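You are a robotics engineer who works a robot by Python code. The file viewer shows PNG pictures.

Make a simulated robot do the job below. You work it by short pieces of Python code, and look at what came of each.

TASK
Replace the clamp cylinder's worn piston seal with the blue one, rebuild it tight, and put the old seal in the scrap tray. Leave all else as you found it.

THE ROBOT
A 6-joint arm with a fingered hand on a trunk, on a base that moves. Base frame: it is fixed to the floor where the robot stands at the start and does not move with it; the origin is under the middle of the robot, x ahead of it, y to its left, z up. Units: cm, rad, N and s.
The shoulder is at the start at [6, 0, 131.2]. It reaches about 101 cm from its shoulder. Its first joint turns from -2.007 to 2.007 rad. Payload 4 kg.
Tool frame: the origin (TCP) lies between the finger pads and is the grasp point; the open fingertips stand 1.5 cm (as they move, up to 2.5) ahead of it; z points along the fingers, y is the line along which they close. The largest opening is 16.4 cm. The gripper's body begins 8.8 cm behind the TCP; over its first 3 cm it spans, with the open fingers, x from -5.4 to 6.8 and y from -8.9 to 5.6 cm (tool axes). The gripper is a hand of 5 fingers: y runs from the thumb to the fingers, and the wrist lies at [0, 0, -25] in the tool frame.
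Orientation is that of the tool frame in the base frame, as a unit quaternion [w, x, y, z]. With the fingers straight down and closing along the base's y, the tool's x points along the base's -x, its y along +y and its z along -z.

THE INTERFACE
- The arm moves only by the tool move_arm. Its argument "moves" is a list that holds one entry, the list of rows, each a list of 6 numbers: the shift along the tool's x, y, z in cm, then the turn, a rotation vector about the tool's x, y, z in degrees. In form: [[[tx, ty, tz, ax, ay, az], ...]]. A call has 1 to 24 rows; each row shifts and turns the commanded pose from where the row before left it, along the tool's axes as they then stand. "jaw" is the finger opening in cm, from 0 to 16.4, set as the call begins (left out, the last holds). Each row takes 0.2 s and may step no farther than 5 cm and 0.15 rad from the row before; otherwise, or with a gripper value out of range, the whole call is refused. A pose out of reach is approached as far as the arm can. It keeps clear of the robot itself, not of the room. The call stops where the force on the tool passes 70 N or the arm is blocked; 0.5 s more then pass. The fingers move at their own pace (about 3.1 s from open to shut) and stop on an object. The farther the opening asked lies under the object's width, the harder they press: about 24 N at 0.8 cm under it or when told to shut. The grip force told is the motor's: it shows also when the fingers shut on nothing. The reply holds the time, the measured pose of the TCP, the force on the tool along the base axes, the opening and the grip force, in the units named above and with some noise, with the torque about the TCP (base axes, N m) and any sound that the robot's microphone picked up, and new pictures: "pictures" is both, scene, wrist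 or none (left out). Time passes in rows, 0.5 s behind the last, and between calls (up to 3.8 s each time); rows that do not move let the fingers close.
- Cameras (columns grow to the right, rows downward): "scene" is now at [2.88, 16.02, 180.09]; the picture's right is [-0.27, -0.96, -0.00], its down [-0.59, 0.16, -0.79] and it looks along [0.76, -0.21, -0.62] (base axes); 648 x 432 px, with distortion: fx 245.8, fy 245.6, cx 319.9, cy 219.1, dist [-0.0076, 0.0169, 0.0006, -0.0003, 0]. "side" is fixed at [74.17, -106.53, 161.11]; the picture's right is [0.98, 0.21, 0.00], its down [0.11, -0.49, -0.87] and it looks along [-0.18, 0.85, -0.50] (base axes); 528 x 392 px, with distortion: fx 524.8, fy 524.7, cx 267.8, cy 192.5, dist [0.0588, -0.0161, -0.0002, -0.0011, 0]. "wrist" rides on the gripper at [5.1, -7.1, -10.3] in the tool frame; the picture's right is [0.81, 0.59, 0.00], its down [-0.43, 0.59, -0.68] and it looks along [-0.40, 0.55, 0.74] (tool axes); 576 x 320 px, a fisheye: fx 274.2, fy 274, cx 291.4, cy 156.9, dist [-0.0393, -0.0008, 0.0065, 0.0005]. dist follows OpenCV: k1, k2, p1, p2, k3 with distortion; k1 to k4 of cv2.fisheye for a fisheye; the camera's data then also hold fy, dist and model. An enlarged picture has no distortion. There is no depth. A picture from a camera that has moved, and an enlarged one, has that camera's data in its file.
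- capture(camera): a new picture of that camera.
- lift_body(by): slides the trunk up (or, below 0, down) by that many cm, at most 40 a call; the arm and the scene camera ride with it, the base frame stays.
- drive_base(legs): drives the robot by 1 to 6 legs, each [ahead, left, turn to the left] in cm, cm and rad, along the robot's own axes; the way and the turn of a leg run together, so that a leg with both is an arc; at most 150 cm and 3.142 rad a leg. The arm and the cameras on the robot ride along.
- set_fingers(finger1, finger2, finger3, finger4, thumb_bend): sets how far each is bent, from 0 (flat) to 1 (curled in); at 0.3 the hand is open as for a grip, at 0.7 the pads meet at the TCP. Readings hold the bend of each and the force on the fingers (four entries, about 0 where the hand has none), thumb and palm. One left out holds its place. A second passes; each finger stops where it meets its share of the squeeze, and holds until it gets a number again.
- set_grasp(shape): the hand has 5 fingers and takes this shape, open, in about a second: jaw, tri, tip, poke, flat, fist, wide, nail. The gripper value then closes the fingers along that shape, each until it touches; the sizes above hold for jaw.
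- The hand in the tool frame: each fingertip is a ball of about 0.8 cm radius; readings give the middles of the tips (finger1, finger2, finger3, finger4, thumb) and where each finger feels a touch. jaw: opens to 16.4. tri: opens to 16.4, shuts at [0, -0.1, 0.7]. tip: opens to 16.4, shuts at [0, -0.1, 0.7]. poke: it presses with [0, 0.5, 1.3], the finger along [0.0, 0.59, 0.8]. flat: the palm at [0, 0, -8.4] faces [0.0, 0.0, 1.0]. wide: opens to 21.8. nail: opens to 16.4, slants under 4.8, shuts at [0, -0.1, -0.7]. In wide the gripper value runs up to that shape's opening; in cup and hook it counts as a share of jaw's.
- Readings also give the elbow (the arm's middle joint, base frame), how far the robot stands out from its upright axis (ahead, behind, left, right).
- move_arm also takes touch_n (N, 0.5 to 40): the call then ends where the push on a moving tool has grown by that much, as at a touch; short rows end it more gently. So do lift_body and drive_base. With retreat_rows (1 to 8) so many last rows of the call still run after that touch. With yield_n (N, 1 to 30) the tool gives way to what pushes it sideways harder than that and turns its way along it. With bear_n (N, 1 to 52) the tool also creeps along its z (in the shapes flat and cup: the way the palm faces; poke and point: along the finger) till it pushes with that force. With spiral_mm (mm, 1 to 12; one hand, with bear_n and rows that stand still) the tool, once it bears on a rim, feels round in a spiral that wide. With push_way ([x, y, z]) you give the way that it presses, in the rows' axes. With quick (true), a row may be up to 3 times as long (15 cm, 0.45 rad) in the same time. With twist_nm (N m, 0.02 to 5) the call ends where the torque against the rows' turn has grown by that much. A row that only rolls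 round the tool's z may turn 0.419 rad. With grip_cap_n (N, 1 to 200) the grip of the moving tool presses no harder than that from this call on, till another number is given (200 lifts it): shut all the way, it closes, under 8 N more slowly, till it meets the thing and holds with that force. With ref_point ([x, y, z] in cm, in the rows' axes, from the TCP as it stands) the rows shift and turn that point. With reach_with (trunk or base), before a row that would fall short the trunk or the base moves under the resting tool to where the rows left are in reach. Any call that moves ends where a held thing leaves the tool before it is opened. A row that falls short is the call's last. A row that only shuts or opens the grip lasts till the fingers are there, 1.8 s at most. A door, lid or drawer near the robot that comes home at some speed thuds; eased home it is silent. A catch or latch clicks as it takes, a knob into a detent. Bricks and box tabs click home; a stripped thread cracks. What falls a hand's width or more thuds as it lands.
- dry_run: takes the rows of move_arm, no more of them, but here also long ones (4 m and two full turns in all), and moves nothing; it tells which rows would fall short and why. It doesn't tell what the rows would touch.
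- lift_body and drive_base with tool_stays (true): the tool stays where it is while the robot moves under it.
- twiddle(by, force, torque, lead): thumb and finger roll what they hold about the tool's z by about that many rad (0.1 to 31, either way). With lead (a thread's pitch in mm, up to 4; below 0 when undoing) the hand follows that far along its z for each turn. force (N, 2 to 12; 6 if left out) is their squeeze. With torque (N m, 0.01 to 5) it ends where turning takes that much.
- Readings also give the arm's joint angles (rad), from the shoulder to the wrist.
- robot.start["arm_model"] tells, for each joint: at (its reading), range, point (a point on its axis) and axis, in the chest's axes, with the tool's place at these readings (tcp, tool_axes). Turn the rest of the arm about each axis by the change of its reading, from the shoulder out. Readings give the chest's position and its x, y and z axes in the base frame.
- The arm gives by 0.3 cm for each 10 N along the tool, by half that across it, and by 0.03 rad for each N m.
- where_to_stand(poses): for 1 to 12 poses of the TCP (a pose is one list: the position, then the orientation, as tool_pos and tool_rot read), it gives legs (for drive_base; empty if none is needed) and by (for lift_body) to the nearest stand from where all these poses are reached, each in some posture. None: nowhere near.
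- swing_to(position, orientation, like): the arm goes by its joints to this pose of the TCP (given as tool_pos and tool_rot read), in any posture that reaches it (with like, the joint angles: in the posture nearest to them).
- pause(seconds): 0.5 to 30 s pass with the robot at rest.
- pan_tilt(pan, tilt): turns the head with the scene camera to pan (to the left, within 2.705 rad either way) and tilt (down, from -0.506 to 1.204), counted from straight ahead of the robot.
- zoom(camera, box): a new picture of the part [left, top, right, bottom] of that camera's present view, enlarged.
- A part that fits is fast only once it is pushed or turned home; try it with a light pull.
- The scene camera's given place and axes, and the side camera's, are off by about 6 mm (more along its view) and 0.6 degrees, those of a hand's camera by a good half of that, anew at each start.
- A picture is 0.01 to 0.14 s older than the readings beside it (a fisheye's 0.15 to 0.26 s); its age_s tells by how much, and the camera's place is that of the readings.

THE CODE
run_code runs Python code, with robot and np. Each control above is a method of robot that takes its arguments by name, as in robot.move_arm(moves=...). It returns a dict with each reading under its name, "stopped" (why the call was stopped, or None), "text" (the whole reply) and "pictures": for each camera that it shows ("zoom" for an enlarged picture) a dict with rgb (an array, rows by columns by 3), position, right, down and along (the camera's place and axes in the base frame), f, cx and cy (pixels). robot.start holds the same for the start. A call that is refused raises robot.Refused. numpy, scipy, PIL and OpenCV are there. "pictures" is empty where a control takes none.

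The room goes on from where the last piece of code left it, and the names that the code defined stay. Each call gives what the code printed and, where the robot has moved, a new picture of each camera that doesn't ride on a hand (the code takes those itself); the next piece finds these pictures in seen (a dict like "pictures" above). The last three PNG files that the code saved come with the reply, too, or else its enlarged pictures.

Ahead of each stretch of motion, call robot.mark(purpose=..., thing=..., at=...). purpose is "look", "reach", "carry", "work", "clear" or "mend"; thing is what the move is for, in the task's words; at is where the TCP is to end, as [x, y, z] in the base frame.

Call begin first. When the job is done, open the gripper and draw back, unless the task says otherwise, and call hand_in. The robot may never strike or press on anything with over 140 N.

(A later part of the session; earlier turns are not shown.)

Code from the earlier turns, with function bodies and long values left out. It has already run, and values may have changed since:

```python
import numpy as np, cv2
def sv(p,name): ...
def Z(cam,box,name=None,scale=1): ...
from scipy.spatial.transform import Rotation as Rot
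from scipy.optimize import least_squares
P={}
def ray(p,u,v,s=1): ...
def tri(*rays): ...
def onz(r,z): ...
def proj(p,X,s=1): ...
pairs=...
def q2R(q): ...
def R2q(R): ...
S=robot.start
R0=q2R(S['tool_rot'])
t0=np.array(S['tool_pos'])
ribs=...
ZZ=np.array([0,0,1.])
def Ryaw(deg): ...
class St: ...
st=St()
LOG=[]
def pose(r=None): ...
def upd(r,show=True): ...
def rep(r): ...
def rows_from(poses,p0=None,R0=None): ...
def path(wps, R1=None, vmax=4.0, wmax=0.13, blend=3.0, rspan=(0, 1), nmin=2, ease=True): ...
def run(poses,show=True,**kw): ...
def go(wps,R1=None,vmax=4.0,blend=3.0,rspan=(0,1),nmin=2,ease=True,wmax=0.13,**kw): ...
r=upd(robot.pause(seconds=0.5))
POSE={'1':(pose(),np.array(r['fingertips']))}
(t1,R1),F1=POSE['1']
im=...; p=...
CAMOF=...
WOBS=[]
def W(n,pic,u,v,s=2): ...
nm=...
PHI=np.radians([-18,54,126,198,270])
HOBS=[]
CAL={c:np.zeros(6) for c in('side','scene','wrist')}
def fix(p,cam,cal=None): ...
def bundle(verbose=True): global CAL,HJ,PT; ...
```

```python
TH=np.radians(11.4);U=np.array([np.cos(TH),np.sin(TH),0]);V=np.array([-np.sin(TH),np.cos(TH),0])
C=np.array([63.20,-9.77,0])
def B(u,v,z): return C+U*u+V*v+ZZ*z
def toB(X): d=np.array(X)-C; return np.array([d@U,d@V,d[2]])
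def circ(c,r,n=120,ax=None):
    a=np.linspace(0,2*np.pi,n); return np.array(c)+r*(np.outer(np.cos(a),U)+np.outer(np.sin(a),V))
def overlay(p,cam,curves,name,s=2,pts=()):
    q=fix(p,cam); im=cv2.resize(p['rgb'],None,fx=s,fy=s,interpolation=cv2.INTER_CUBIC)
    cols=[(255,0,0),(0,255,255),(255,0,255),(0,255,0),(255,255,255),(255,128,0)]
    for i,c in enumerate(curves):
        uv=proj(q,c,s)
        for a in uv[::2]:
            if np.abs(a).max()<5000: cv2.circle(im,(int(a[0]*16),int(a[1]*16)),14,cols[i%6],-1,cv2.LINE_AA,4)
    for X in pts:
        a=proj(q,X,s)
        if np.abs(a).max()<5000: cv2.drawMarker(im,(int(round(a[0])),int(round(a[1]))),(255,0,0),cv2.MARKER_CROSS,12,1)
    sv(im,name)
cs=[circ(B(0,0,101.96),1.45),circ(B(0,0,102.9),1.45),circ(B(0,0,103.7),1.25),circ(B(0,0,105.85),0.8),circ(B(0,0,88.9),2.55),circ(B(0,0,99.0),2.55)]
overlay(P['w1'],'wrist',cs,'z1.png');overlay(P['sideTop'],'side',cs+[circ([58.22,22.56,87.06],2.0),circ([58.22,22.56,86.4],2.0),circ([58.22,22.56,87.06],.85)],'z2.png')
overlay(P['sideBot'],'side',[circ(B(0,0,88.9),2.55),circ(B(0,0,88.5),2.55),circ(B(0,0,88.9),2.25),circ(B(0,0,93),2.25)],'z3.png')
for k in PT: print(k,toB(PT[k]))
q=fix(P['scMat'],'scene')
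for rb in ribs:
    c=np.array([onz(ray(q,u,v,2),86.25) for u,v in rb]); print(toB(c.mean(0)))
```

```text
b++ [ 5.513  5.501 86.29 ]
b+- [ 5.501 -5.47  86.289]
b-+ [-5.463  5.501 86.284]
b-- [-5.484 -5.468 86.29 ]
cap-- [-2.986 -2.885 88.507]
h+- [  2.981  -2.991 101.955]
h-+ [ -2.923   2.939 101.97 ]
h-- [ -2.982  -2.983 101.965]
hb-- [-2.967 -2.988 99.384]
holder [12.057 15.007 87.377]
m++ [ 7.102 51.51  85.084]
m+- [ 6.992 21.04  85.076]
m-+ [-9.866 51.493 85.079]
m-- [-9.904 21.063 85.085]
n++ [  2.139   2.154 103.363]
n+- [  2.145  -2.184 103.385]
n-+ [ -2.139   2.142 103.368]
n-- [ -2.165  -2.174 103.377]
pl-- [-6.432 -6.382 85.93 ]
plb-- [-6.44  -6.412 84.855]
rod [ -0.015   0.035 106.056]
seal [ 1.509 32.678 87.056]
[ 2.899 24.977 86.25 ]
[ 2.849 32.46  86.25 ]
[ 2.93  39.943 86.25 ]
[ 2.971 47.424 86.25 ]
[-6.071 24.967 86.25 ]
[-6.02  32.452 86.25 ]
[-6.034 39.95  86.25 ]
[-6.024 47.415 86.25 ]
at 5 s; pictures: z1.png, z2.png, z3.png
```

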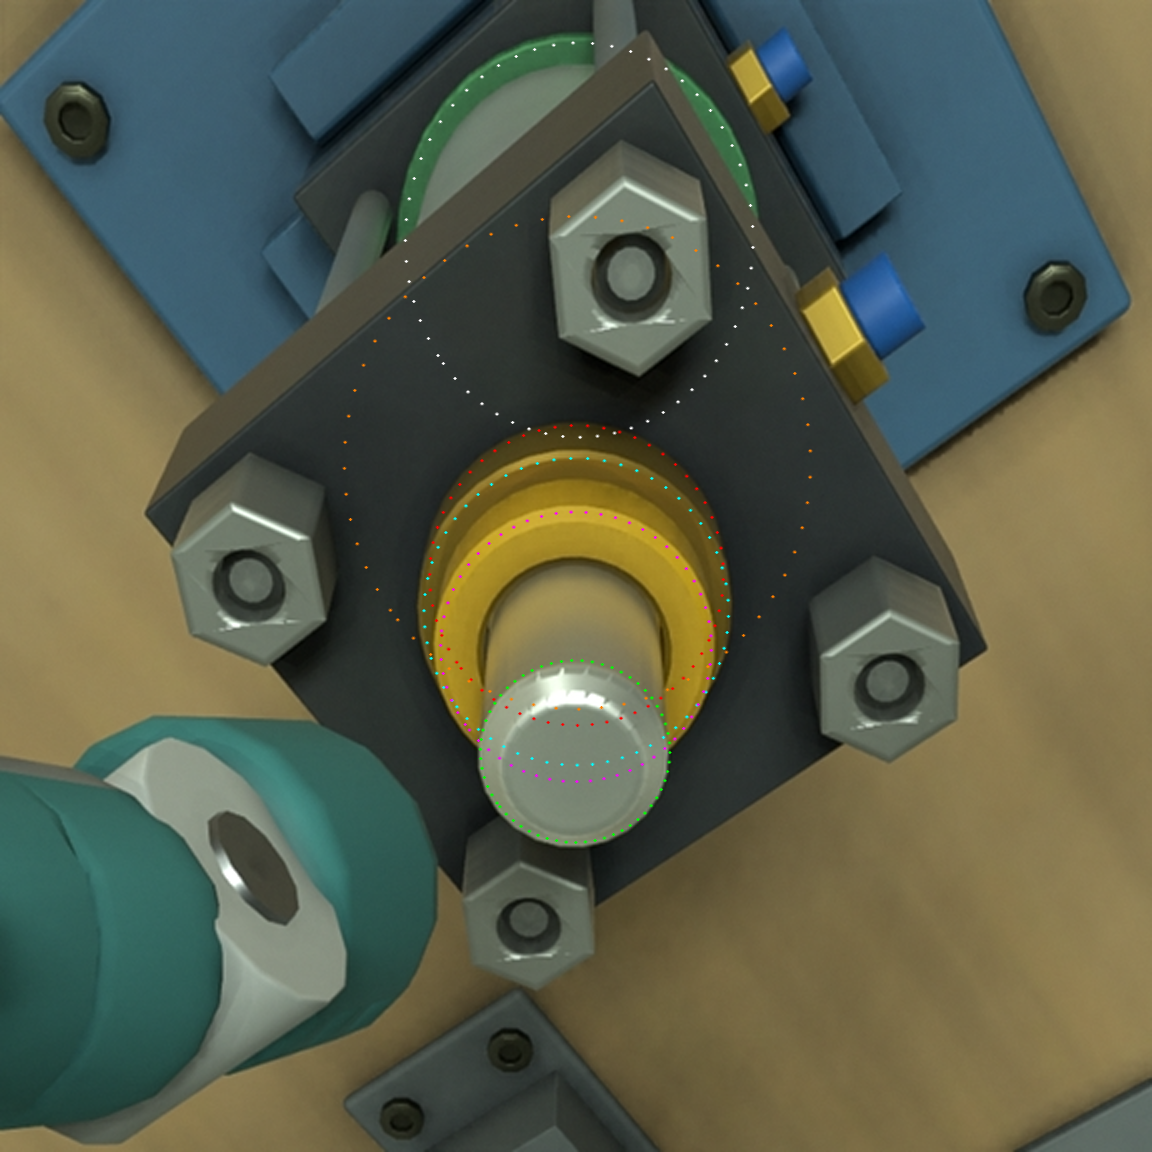

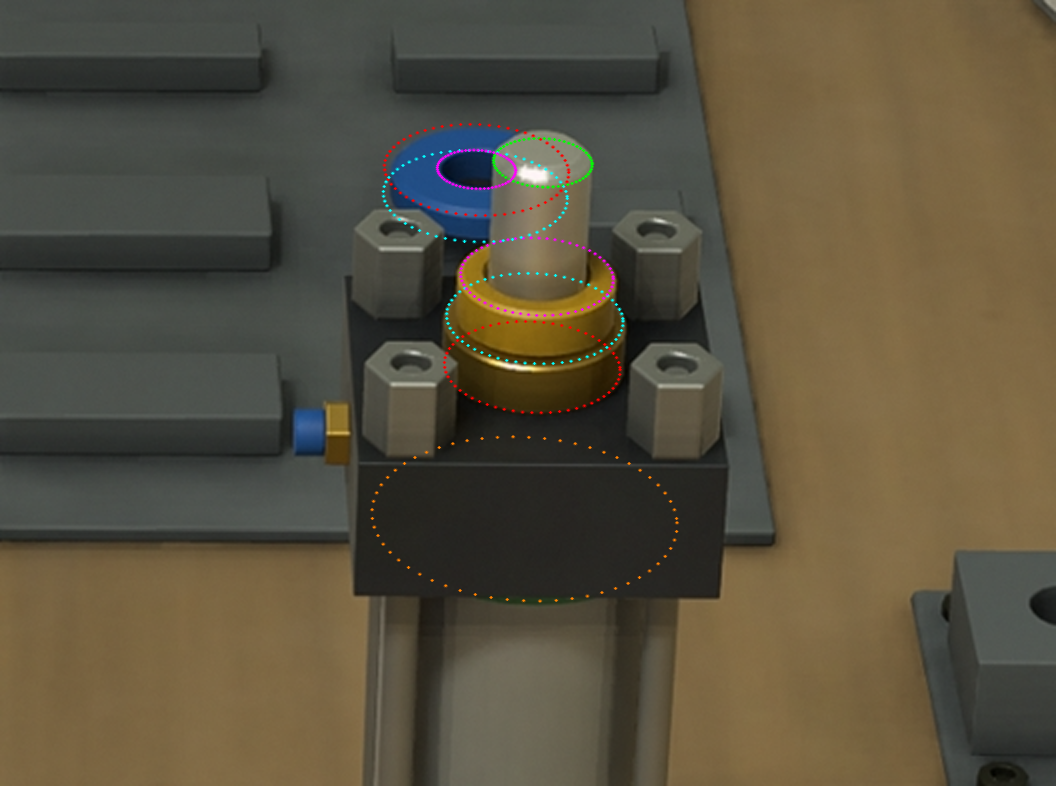

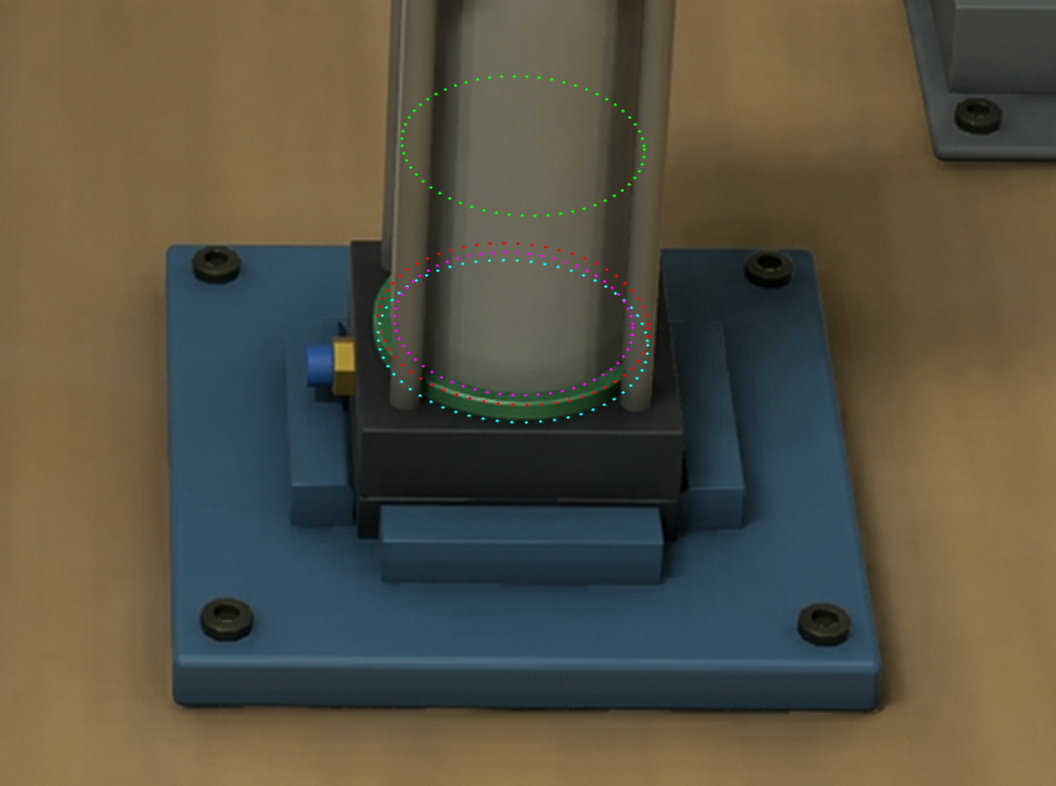

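```python
def sync():
    p,R=pose(); st.cp=p; st.cR=R
def Rb(deg): return Ryaw(11.4+deg)
def b_of_r(r): return 0.3+(9-r)/20.5
def tipsW(r=None):
    r=r or st.r; p,R=pose(r); return p+np.array(r['fingertips'])@R.T
def tipsB(r=None): return np.array([toB(x) for x in tipsW(r)])
def fing(**k):
    r=upd(robot.set_fingers(**{a:float(b) for a,b in k.items()})); print('  bend',r['bend'],'tips',r['fingertips']); return r
def mark(purpose,thing,at): robot.mark(purpose=purpose,thing=thing,at=[round(float(x),1) for x in at])
def wz(name=None,box=[215,60,375,200],s=1.5):
    p=Z('wrist',box,name,s); return p
def boxat(cam,X,w,h=None):
    full=robot.capture(camera=cam)['pictures'][cam]; q=fix(full,cam); uv=proj(q,X); H,Wd=full['rgb'].shape[:2]
    h=h or w*H/Wd
    return [int(uv[0]-w/2),int(uv[1]-h/2),int(uv[0]+w/2),int(uv[1]+h/2)]
def look(cam,X,w,name=None,s=1.5,h=None): return Z(cam,boxat(cam,X,w,h),name,s)
tgt=B(0.68,0,104.28)
mark('reach','rod wiper',tgt)
fing(finger3=0.2,finger2=0.59,thumb_bend=0.59)
sync(); r=go([tgt+[0,0,3],tgt],Rb(-18),vmax=1.5,rspan=(0,0.6),blend=2)
print(tipsB())
P['w2']=wz('z1.png',s=2); P['s2']=look('side',B(0,0,104),88,'z2.png',2); P['c2']=look('scene',B(0,0,104),100,'z3.png',2); POSE['2']=(pose(),np.array(r['fingertips']))
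```

```text
t=6.7 pos=[ 63.66  -8.39 111.31] d=[-0.21  0.29  0.31] rot_err=[-0.09 -0.24 -0.05] F=[-0.6, -0.4, 0.9] M=[0.0, -0.02, 0.0] w=9.83 g=0.0 ff=[0.1, 0.0, 0.0, 0.1, 0.0, 0.0] stop=None
   > mean force: [0.01, 0.05, 0.02]
  bend [0.0, 0.59, 0.24, 0.0, 0.59] tips [[11.2, -3.54, -0.94], [1.67, 2.46, 0.7], [-5.73, 7.93, 0.17], [-11.2, -3.59, -1.0], [0.02, -3.01, 0.54]]
t=8.6 pos=[ 63.96  -9.81 104.2 ] d=[ 0.093 -0.174 -0.08 ] rot_err=[0.03 0.46 0.06] F=[0.0, 0.4, -0.5] M=[0.02, 0.01, 0.0] w=9.84 g=0.0 ff=[0.0, 0.0, 0.0, 0.0, 0.0, 0.0] stop=None
   > joints allow a turn about the tool's z of: [4.538, -1.396]
[[-11.001  -0.11  105.231]
 [ -0.099   2.667 103.512]
 [  9.017   5.844 104.128]
 [ 10.294  -7.056 105.112]
 [ -0.213  -3.046 103.662]]
at 9 s; pictures: scene, side, z1.png, z2.png, z3.png
```

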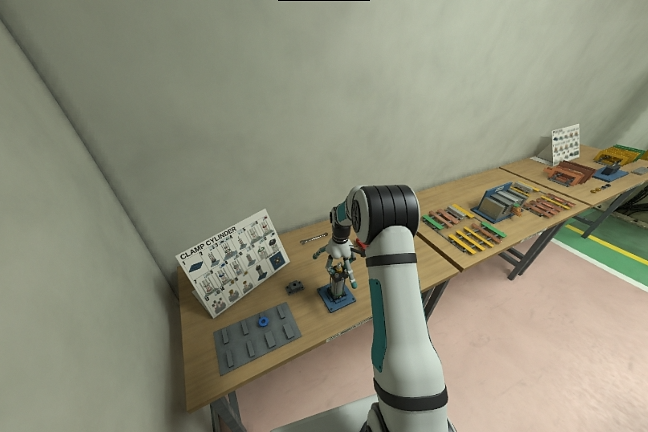

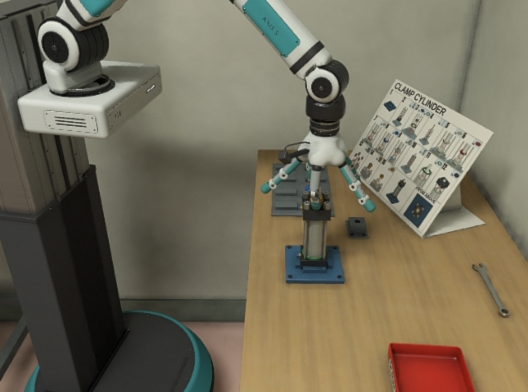

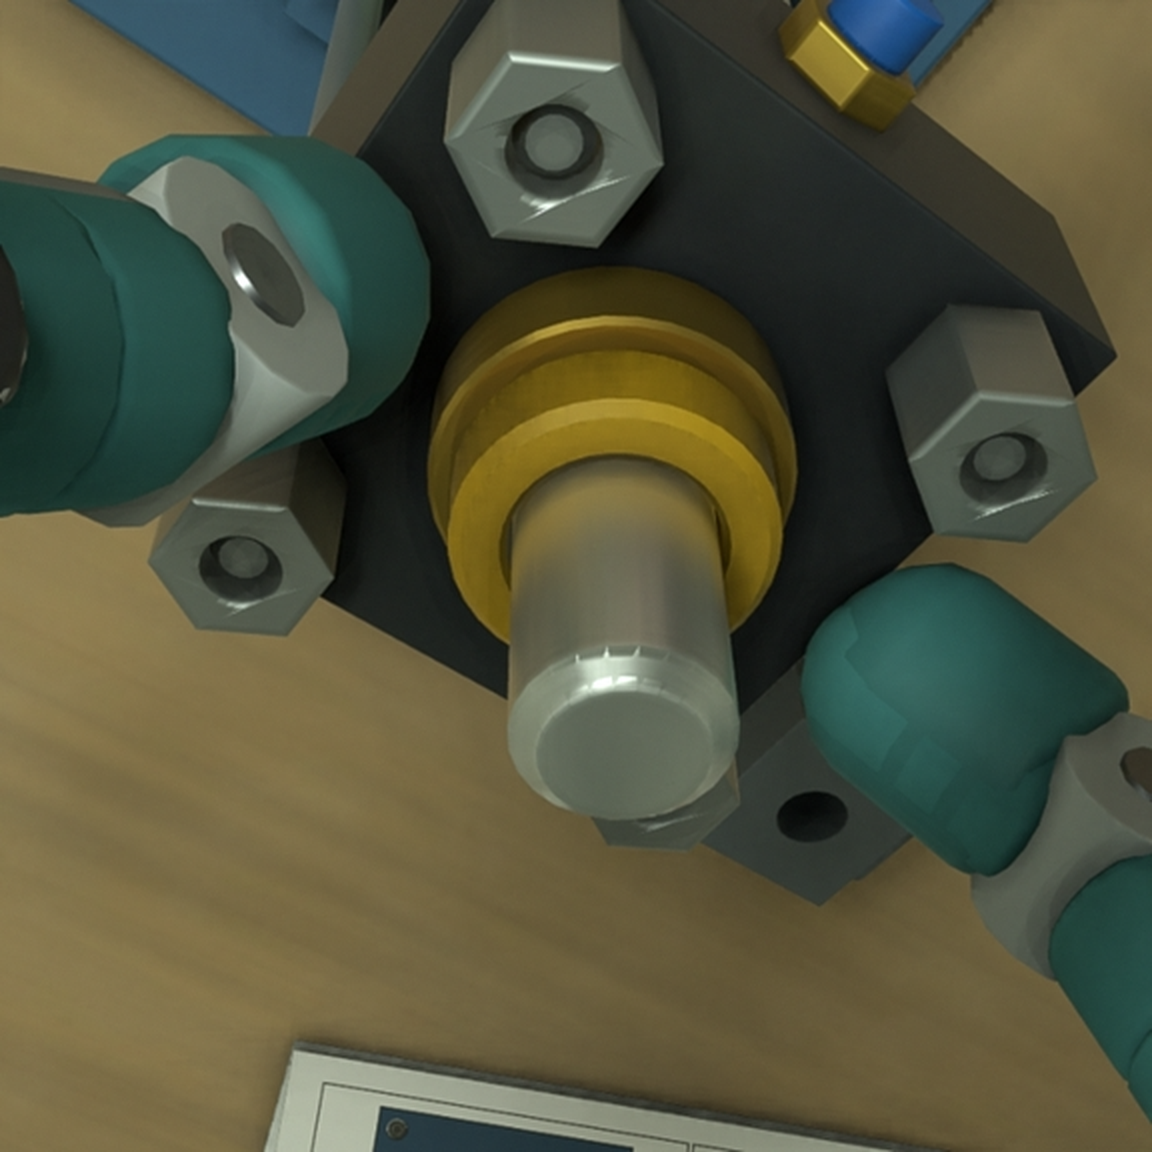

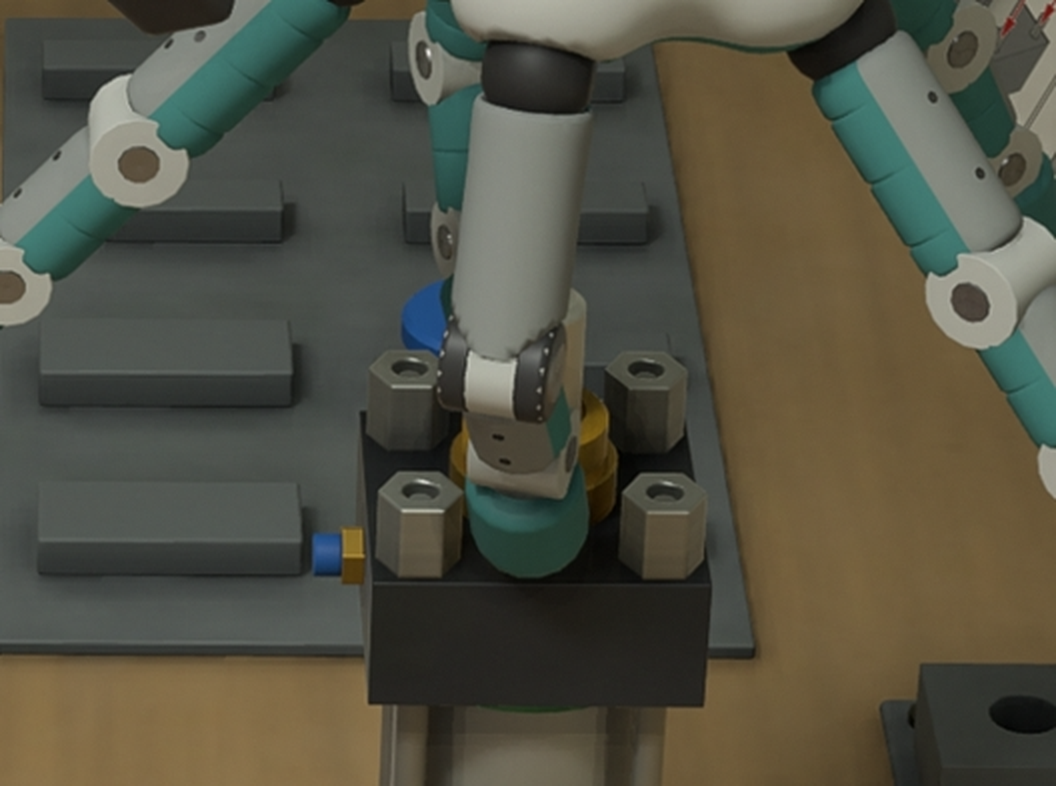

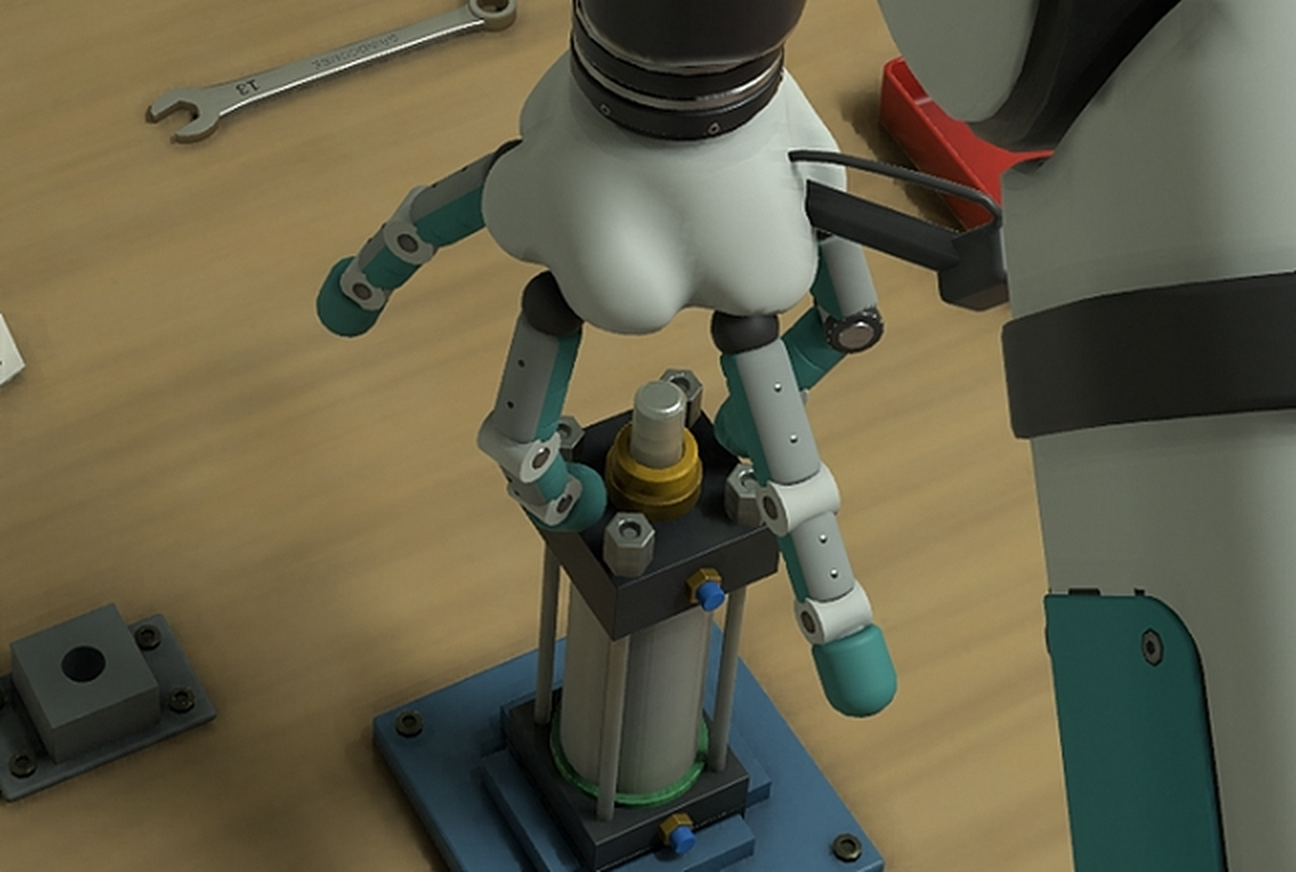

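```python
CAMOF.update({'w2':'wrist','s2':'side','c2':'scene'})
q=fix(P['w2'],'wrist')
obs=[('n--',555,148),('n+-',242,566),('n-+',1004,467),('rod',624,761),('h-+',1116,354),('holder',812,816)]
for n,u,v in obs:
    print(n,proj(q,PT[n],2),(u,v),toB(onz(ray(q,u,v,2),PT[n][2]))-toB(PT[n]))
for i in range(3):
    c=robot.capture(camera='wrist'); print(c['pictures']['wrist']['position'], c.get('tool_pos'), c.get('time_s'), list(c.keys()))
r=upd(robot.pause(seconds=0.5)); print(r['chest position'],r['joint angles'],r['trunk travel left (down, up)'])
for l in LOG: print(l['time_s'],l['tool_pos'],l['tool_rot'],l['chest position'],l['joint angles'],l['robot x, y, heading'])
```

```text
n-- [562.227 155.578] (555, 148) [-0.014 -0.069  0.   ]
n+- [239.377 580.478] (242, 566) [-0.136 -0.053  0.   ]
n-+ [1018.446  481.328] (1004, 467) [-0.026 -0.181  0.   ]
rod [640.062 766.083] (624, 761) [ 0.027 -0.115  0.   ]
h-+ [1125.759  367.94 ] (1116, 354) [-0.04 -0.16  0.  ]
holder [814.695 821.573] (812, 816) [-0.089 -0.155  0.   ]
[ 58.09 -16.14 114.48] None None ['stopped', 'text', 'taken', 'pictures']
[ 58.09 -16.14 114.48] None None ['stopped', 'text', 'taken', 'pictures']
[ 58.09 -16.14 114.48] None None ['stopped', 'text', 'taken', 'pictures']
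t=9.1 pos=[ 63.94  -9.81 104.2 ] d=[ 0.073 -0.174 -0.08 ] rot_err=[0.03 0.46 0.06] F=[0.8, 0.4, 0.1] M=[-0.02, 0.02, -0.03] w=9.84 g=0.2 ff=[0.1, 0.0, 0.0, 0.0, 0.0, 0.1] stop=None
   > mean force: [0.16, -0.16, 0.02]
[0.21, 0.14, 131.23] [0.168, 0.745, 0.0, 1.588, -0.002, 0.812, -1.623] [-84.0, 15.0]
0.9 [31.96, -36.73, 107.23] [-0.001, 0.001, 1.0, 0.001] [0.21, -0.04, 131.11] [0.955, 0.4, 0.0, 2.093, 0.0, 0.649, -2.525] [0.07, 0.11, 0.001]
4.2 [63.79, -8.43, 111.04] [0.002, -0.098, 0.995, 0.0] [0.2, 0.14, 131.23] [0.147, 0.62, 0.0, 1.604, 0.002, 0.913, -1.916] [0.07, 0.11, 0.001]
4.7 [63.79, -8.43, 111.05] [0.002, -0.098, 0.995, -0.001] [0.2, 0.15, 131.23] [0.147, 0.621, 0.0, 1.602, 0.0, 0.916, -1.915] [0.07, 0.11, 0.001]
6.7 [63.66, -8.39, 111.31] [0.002, -0.098, 0.995, -0.001] [0.18, 0.14, 131.23] [0.148, 0.616, 0.0, 1.606, 0.0, 0.916, -1.916] [0.07, 0.11, 0.001]
8.6 [63.96, -9.81, 104.2] [-0.004, 0.057, 0.998, 0.0] [0.22, 0.14, 131.23] [0.168, 0.747, 0.0, 1.588, -0.002, 0.812, -1.623] [0.07, 0.11, 0.001]
9.1 [63.94, -9.81, 104.2] [-0.004, 0.057, 0.998, 0.0] [0.21, 0.14, 131.23] [0.168, 0.745, 0.0, 1.588, -0.002, 0.812, -1.623] [0.07, 0.11, 0.001]
at 9 s; pictures: scene, side
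```

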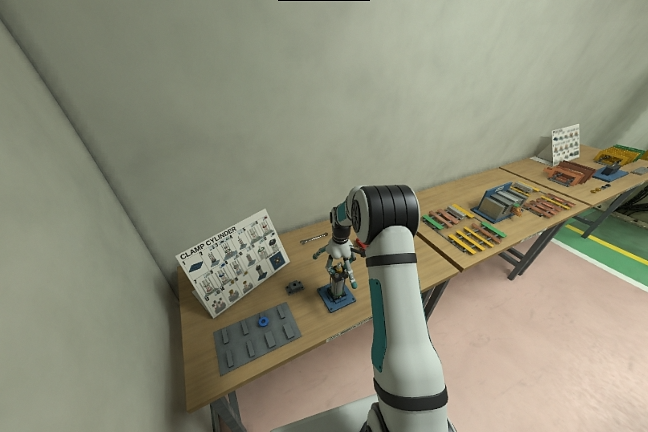

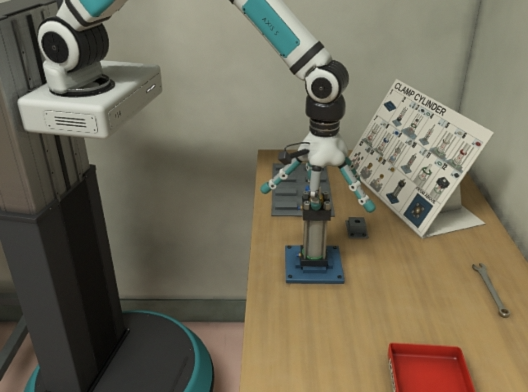

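```python
for n,u,v in obs: W(n,'w2',u,v)
for row in [('s2','2',0,'B','P',-1,139,164),('s2','2',3,'B','P',1,969,302),('s2','2',1,'C','P',-1,424,60),('s2','2',1,'C','D',-1,445,241),('c2','2',0,'B','P',1,769,508),('c2','2',0,'B','D',1,808,621),('c2','2',1,'C','P',-1,541,458),('c2','2',1,'C','D',-1,564,506)]: HOBS.append(row+(0.04,))
HOBS.append(('c2','2',0,'B','T',0,858,677,0.08))
bundle()
print(np.mean([PT[k] for k in('n--','n+-','n-+','n++')],0))
```

```text
side [-0.184 -0.215 -0.372] [-0.354 -0.182  0.076] +- [0.187 0.202 0.078]
scene [0.094 0.152 0.115] [-0.354  0.697 -0.696] +- [0.263 0.228 0.237]
wrist [-0.033  0.453 -0.553] [-0.075 -0.377 -0.258] +- [0.045 0.062 0.091]
{'AP': array([ 7.424, -4.628]), 'AD': array([ 8.6  , -1.428]), 'BP': array([ 7.909, -4.944]), 'BD': array([10.104, -2.367]), 'CP': array([ 5.888, -3.788]), 'CD': array([ 4.667, -0.66 ])} 0.8924846794937334 0.8011845904795531 0.22307055920613386 cost 65.43533827865488
b++ [67.515 -3.485 86.341] [0.053 0.081 0.1  ]
b+- [ 69.697 -14.231  86.347] [0.05  0.07  0.099]
b-+ [56.765 -5.651 86.337] [0.047 0.065 0.099]
b-- [ 58.941 -16.398  86.349] [0.049 0.073 0.098]
cap-- [ 60.871 -13.37   88.565] [0.084 0.107 0.138]
h+- [ 66.744 -12.215 101.97 ] [0.041 0.062 0.086]
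h-+ [ 59.756  -7.585 101.978] [0.035 0.048 0.085]
h-- [ 60.887 -13.393 101.982] [0.037 0.048 0.084]
hb-- [ 60.902 -13.412  99.416] [0.037 0.05  0.091]
holder [72.028  7.115 87.376] [0.058 0.089 0.119]
m++ [59.896 41.784 85.073] [0.126 0.173 0.153]
m+- [65.879 12.022 85.069] [0.086 0.12  0.149]
m-+ [43.31  38.418 85.069] [0.124 0.158 0.153]
m-- [49.334  8.693 85.077] [0.093 0.114 0.149]
n++ [ 64.886  -7.332 103.372] [0.035 0.045 0.081]
n+- [ 65.744 -11.584 103.39 ] [0.036 0.047 0.081]
n-+ [ 60.696  -8.206 103.371] [0.03 0.04 0.08]
n-- [ 61.53  -12.434 103.389] [0.031 0.04  0.08 ]
pl-- [ 58.194 -17.492  86.006] [0.085 0.109 0.141]
plb-- [ 58.192 -17.528  84.935] [0.084 0.109 0.142]
rod [ 63.213  -9.827 106.071] [0.033 0.039 0.085]
seal [58.183 22.312 87.038] [0.105 0.133 0.17 ]
[(('h-+', 'scCyl'), array([0.6, 2.3])), (('rod', 'c1'), array([-0.3, -2. ])), (('w1b', 1, 'D'), array([ 0.5, -2.1])), (('hand1', 0, 'T'), array([ 3.4, -0.5])), (('hand2', 2, 'T'), array([-1.3,  2.1])), (('s1', 1, 'T'), array([ 2.6, -1.6])), (('s1', 4, 'T'), array([-0.3, -4.1])), (('c1', 0, 'T'), array([-2.2,  1.2])), (('c2', 0, 'P'), array([ 2.4, -1.7]))]
[ 63.214  -9.889 103.38 ]
at 9 s; pictures: none, as the robot has not moved
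```

```python
C=np.array([63.214,-9.88,0])
mark('reach','rod wiper',B(0.66,0,104.22))
sync(); r=go([B(0.66,0,104.22)],Rb(-18),nmin=1,grip_cap_n=8)
print(tipsB())
r=fing(finger2=0.645,thumb_bend=0.645); print(tipsB()); print(r['text'])
wz('z1.png')
```

```text
t=9.7 pos=[ 63.9   -9.58 104.24] d=[0.039 0.17  0.02 ] rot_err=[ 0.34 -0.13  0.06] F=[0.6, 0.4, 0.1] M=[0.01, -0.01, 0.01] w=9.84 g=0.1 ff=[0.0, 0.1, 0.0, 0.0, 0.0, 0.0] stop=None
   > joints allow a turn about the tool's z of: [4.538, -1.396]
[[-11.017   0.235 105.14 ]
 [ -0.097   3.017 103.552]
 [  9.012   6.191 104.281]
 [ 10.278  -6.712 105.237]
 [ -0.212  -2.696 103.682]]
t=10.9 pos=[ 63.9   -9.63 104.22] d=[0.039 0.12  0.   ] rot_err=[ 0.34 -0.13  0.06] F=[0.5, -1.3, 0.0] M=[-0.01, 0.0, 0.02] w=9.92 g=0.6 ff=[0.0, 0.0, 0.0, 0.1, 1.1, 0.1] stop=None
   > mean force: [-0.12, -0.03, 0.05]
   > touch: [-, -, -, -, [0.1, -1.52, 0.96]]
  bend [0.0, 0.63, 0.2, 0.0, 0.64] tips [[11.2, -3.54, -0.94], [1.32, 1.87, 0.74], [-6.02, 8.29, 0.02], [-11.2, -3.59, -1.0], [0.11, -2.1, 0.73]]
[[-11.027   0.186 105.12 ]
 [  0.045   2.299 103.489]
 [  9.002   6.142 104.261]
 [ 10.268  -6.761 105.217]
 [ -0.027  -1.851 103.477]]
time_s: 10.9
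tool_pos: [63.9, -9.63, 104.22]
tool_rot: [0.001, 0.057, 0.998, 0.003]
force: [0.5, -1.3, 0.0]
mean force: [-0.12, -0.03, 0.05]
moment: [-0.01, 0.0, 0.02]
grip_width: 9.92
grasp_force: 0.6
shape: fingers
bend: [0.0, 0.63, 0.2, 0.0, 0.64]
finger forces: [0.0, 0.0, 0.0, 0.1, 1.1, 0.1]
fingertips: [[11.2, -3.54, -0.94], [1.32, 1.87, 0.74], [-6.02, 8.29, 0.02], [-11.2, -3.59, -1.0], [0.11, -2.1, 0.73]]
touch: [-, -, -, -, [0.1, -1.52, 0.96]]
joint angles: [0.169, 0.738, 0.0, 1.604, 0.007, 0.796, -1.632]
elbow: [32.25, -4.64, 154.76]
trunk travel left (down, up): [-84.0, 15.0]
robot x, y, heading: [0.07, 0.11, 0.001]
stands out: [75.9, 30.8, 30.8, 30.8]
chest position: [0.21, 0.12, 131.23]
chest axes: [[1.0, -0.0001, -0.0019], [0.0001, 1.0, -0.0003], [0.0019, 0.0003, 1.0]]
head pan, tilt: [-0.271, 0.661]
at 11 s; pictures: scene, side, z1.png
```

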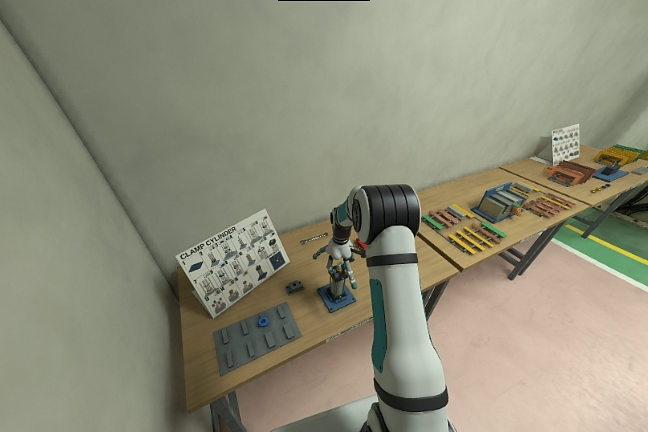

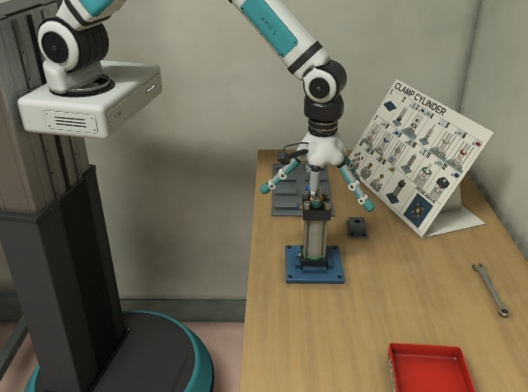

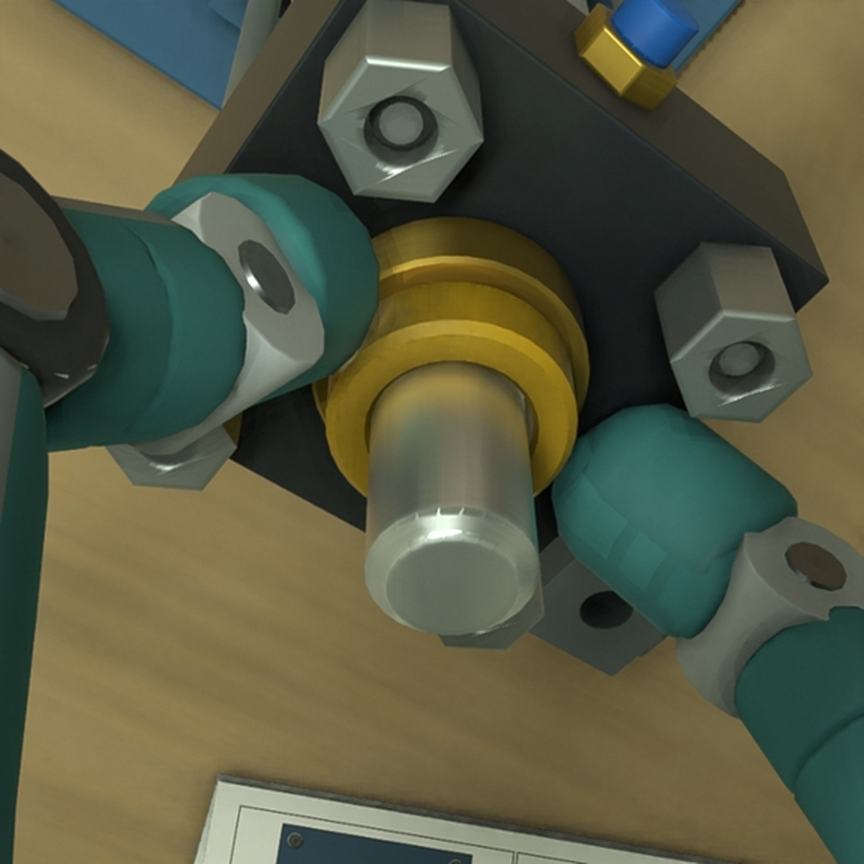

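```python
r=fing(finger2=0.68,thumb_bend=0.67); print(tipsB()); print(r.get('touch'))
wz('z1.png')
```

```text
t=12.2 pos=[ 63.83  -9.75 104.21] d=[-0.031 -0.    -0.01 ] rot_err=[ 0.22 -0.13  0.06] F=[1.2, -1.2, 1.3] M=[-0.02, 0.01, 0.02] w=10.04 g=0.6 ff=[0.0, 0.4, 0.1, 0.1, 2.8, 0.1] stop=None
   > mean force: [0.29, -2.12, 1.34]
   > touch: [-, [1.0, 1.3, 0.79], -, -, [0.29, -1.37, 1.19]]
  bend [0.0, 0.63, 0.2, 0.0, 0.67] tips [[11.2, -3.54, -0.94], [1.26, 1.74, 0.88], [-6.02, 8.29, 0.02], [-11.2, -3.59, -1.0], [0.01, -1.29, 0.62]]
[[-11.119   0.084 105.116]
 [ -0.031   2.052 103.335]
 [  8.91    6.039 104.235]
 [ 10.177  -6.863 105.215]
 [  0.225  -1.216 103.585]]
[None, [1.0, 1.3, 0.79], None, None, [0.29, -1.37, 1.19]]
at 12 s; pictures: scene, side, z1.png
```

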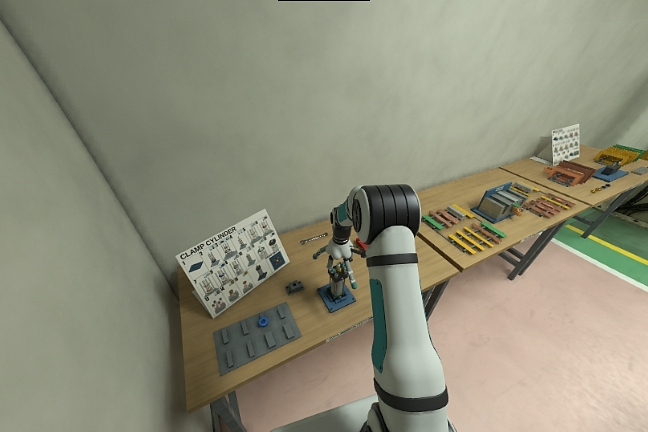

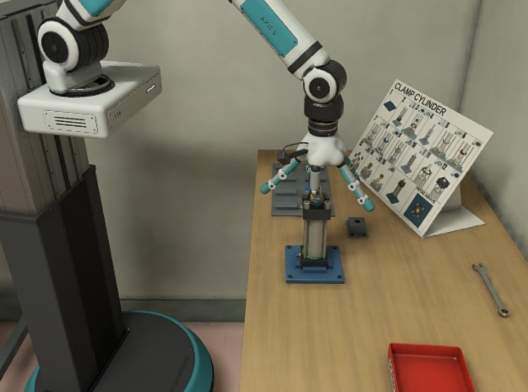

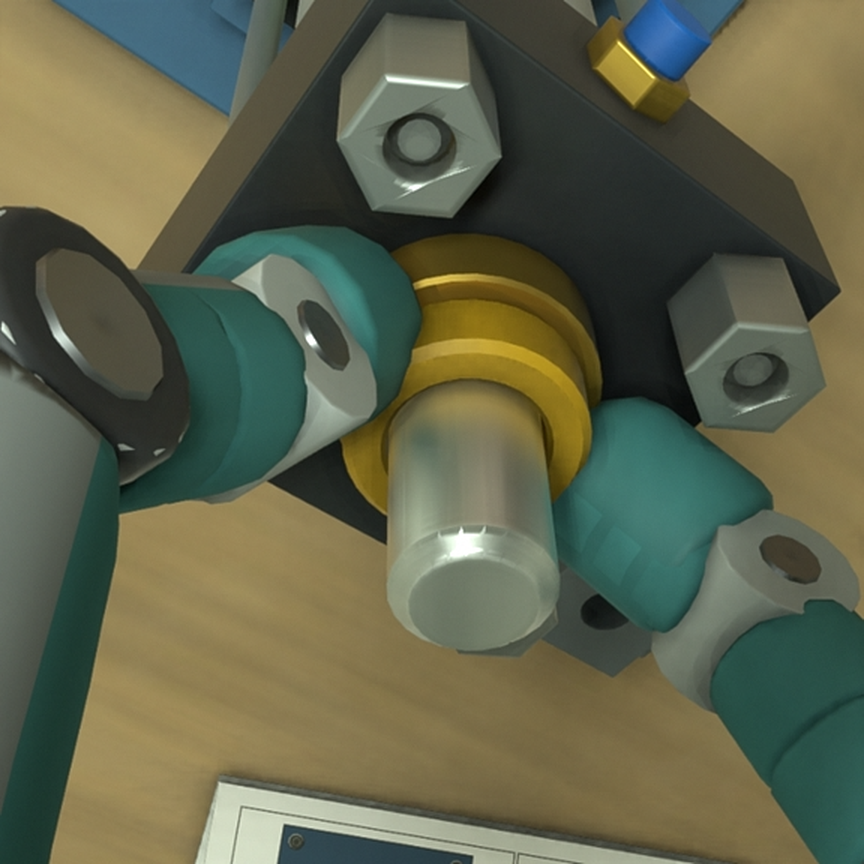

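```python
r=upd(robot.pause(seconds=1.0)); print(r['bend'],r['fingertips']); print(tipsB())
wz('z1.png'); look('scene',B(0,0,104),60,'z2.png',1.5);
```

```text
t=13.2 pos=[ 63.84  -9.78 104.23] d=[-0.021 -0.03   0.01 ] rot_err=[ 0.22 -0.13  0.06] F=[0.2, -2.7, 1.9] M=[-0.05, 0.03, 0.01] w=10.05 g=2.6 ff=[0.0, 1.1, 0.0, 0.0, 4.4, 0.0] stop=None
   > mean force: [0.65, -1.96, 0.81]
   > touch: [-, [1.03, 1.31, 0.95], -, -, [0.13, -1.18, 0.89]]
[0.0, 0.63, 0.2, 0.0, 0.68] [[11.2, -3.54, -0.94], [1.26, 1.74, 0.88], [-6.02, 8.29, 0.02], [-11.2, -3.59, -1.0], [0.01, -1.32, 0.71]]
[[-11.115   0.053 105.136]
 [ -0.027   2.021 103.355]
 [  8.914   6.007 104.255]
 [ 10.18   -6.894 105.235]
 [  0.219  -1.276 103.515]]
at 13 s; pictures: scene, side, z1.png, z2.png
```

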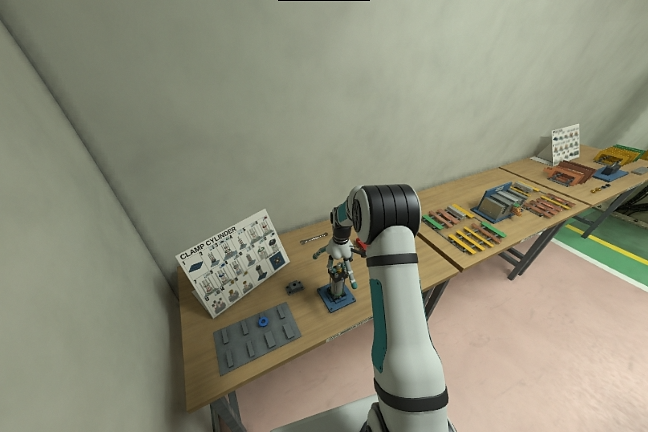

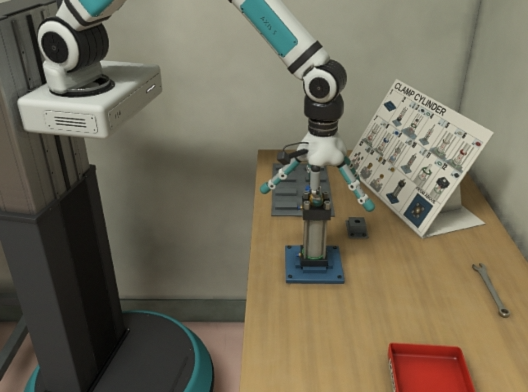

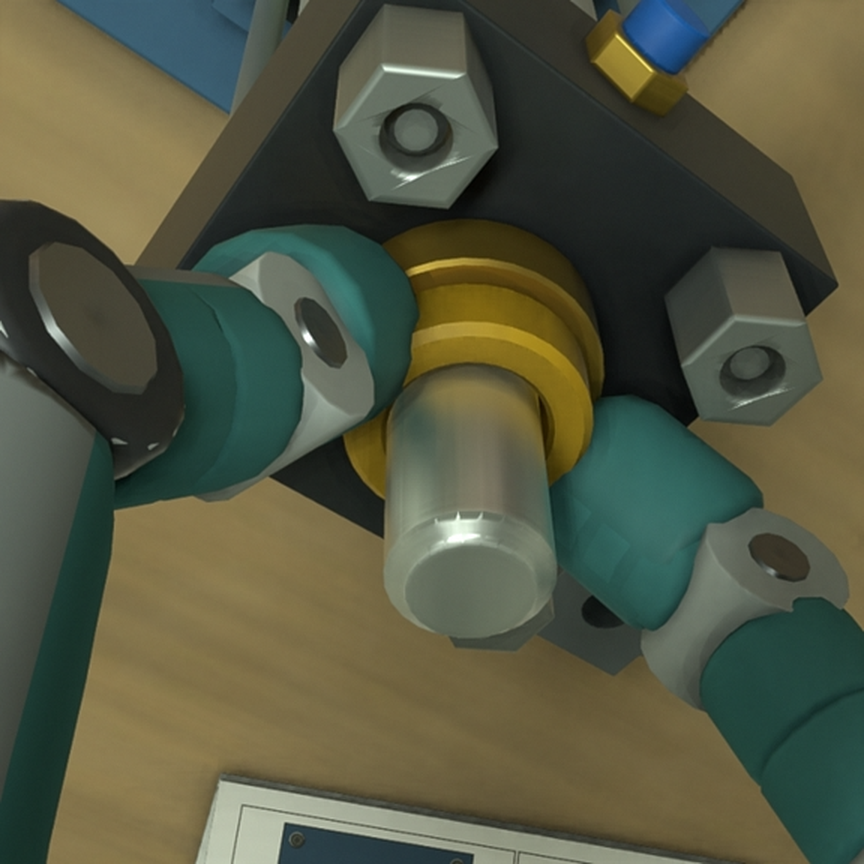

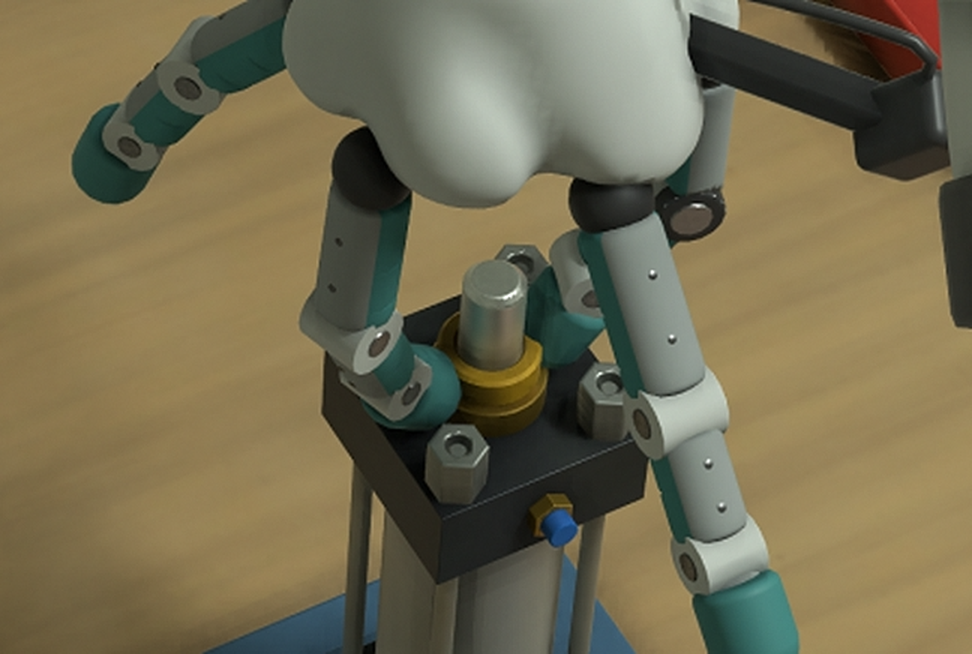

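```python
st.filter=True
def settle(gain=0.4,rg=0.15):
    p,R=pose(); st.cp=st.cp+gain*(p-st.cp)
    st.cR=Rot.from_rotvec(rg*Rot.from_matrix(R@st.cR.T).as_rotvec()).as_matrix()@st.cR
def tp(r=None):
    r=r or st.r; print('  bend',r['bend'],'tips',r['fingertips'])
st.cp=st.cp+np.array([0.03,0.1,0.0])
mark('work','rod wiper',B(0.66,0,105.4))
r=go([st.cp+[0,0,1.2]],vmax=0.4,grip_cap_n=20); tp(); print(tipsB())
wz('z1.png'); look('scene',B(0,0,104),60,'z2.png',1.5);
```

```text
t=14.6 pos=[ 63.78  -9.8  105.46] d=[-0.111 -0.15   0.04 ] rot_err=[ 0.34 -0.13  0.06] F=[0.2, -1.6, -1.6] M=[-0.03, -0.02, -0.01] w=10.03 g=1.4 ff=[0.1, 0.8, 0.0, 0.0, 2.1, 0.0] stop=None
   > touch: [-, [1.0, 1.19, 0.93], -, -, [0.26, -1.2, 0.81]]
   > joints allow a turn about the tool's z of: [4.538, -1.396]
  bend [0.0, 0.63, 0.2, 0.0, 0.67] tips [[11.2, -3.54, -0.94], [1.13, 1.71, 0.81], [-6.02, 8.29, 0.02], [-11.2, -3.59, -1.0], [0.01, -1.32, 0.71]]
[[-11.178   0.043 106.36 ]
 [  0.025   1.946 104.659]
 [  8.851   5.999 105.501]
 [ 10.117  -6.904 106.457]
 [  0.157  -1.282 104.742]]
at 15 s; pictures: scene, side, z1.png, z2.png
```

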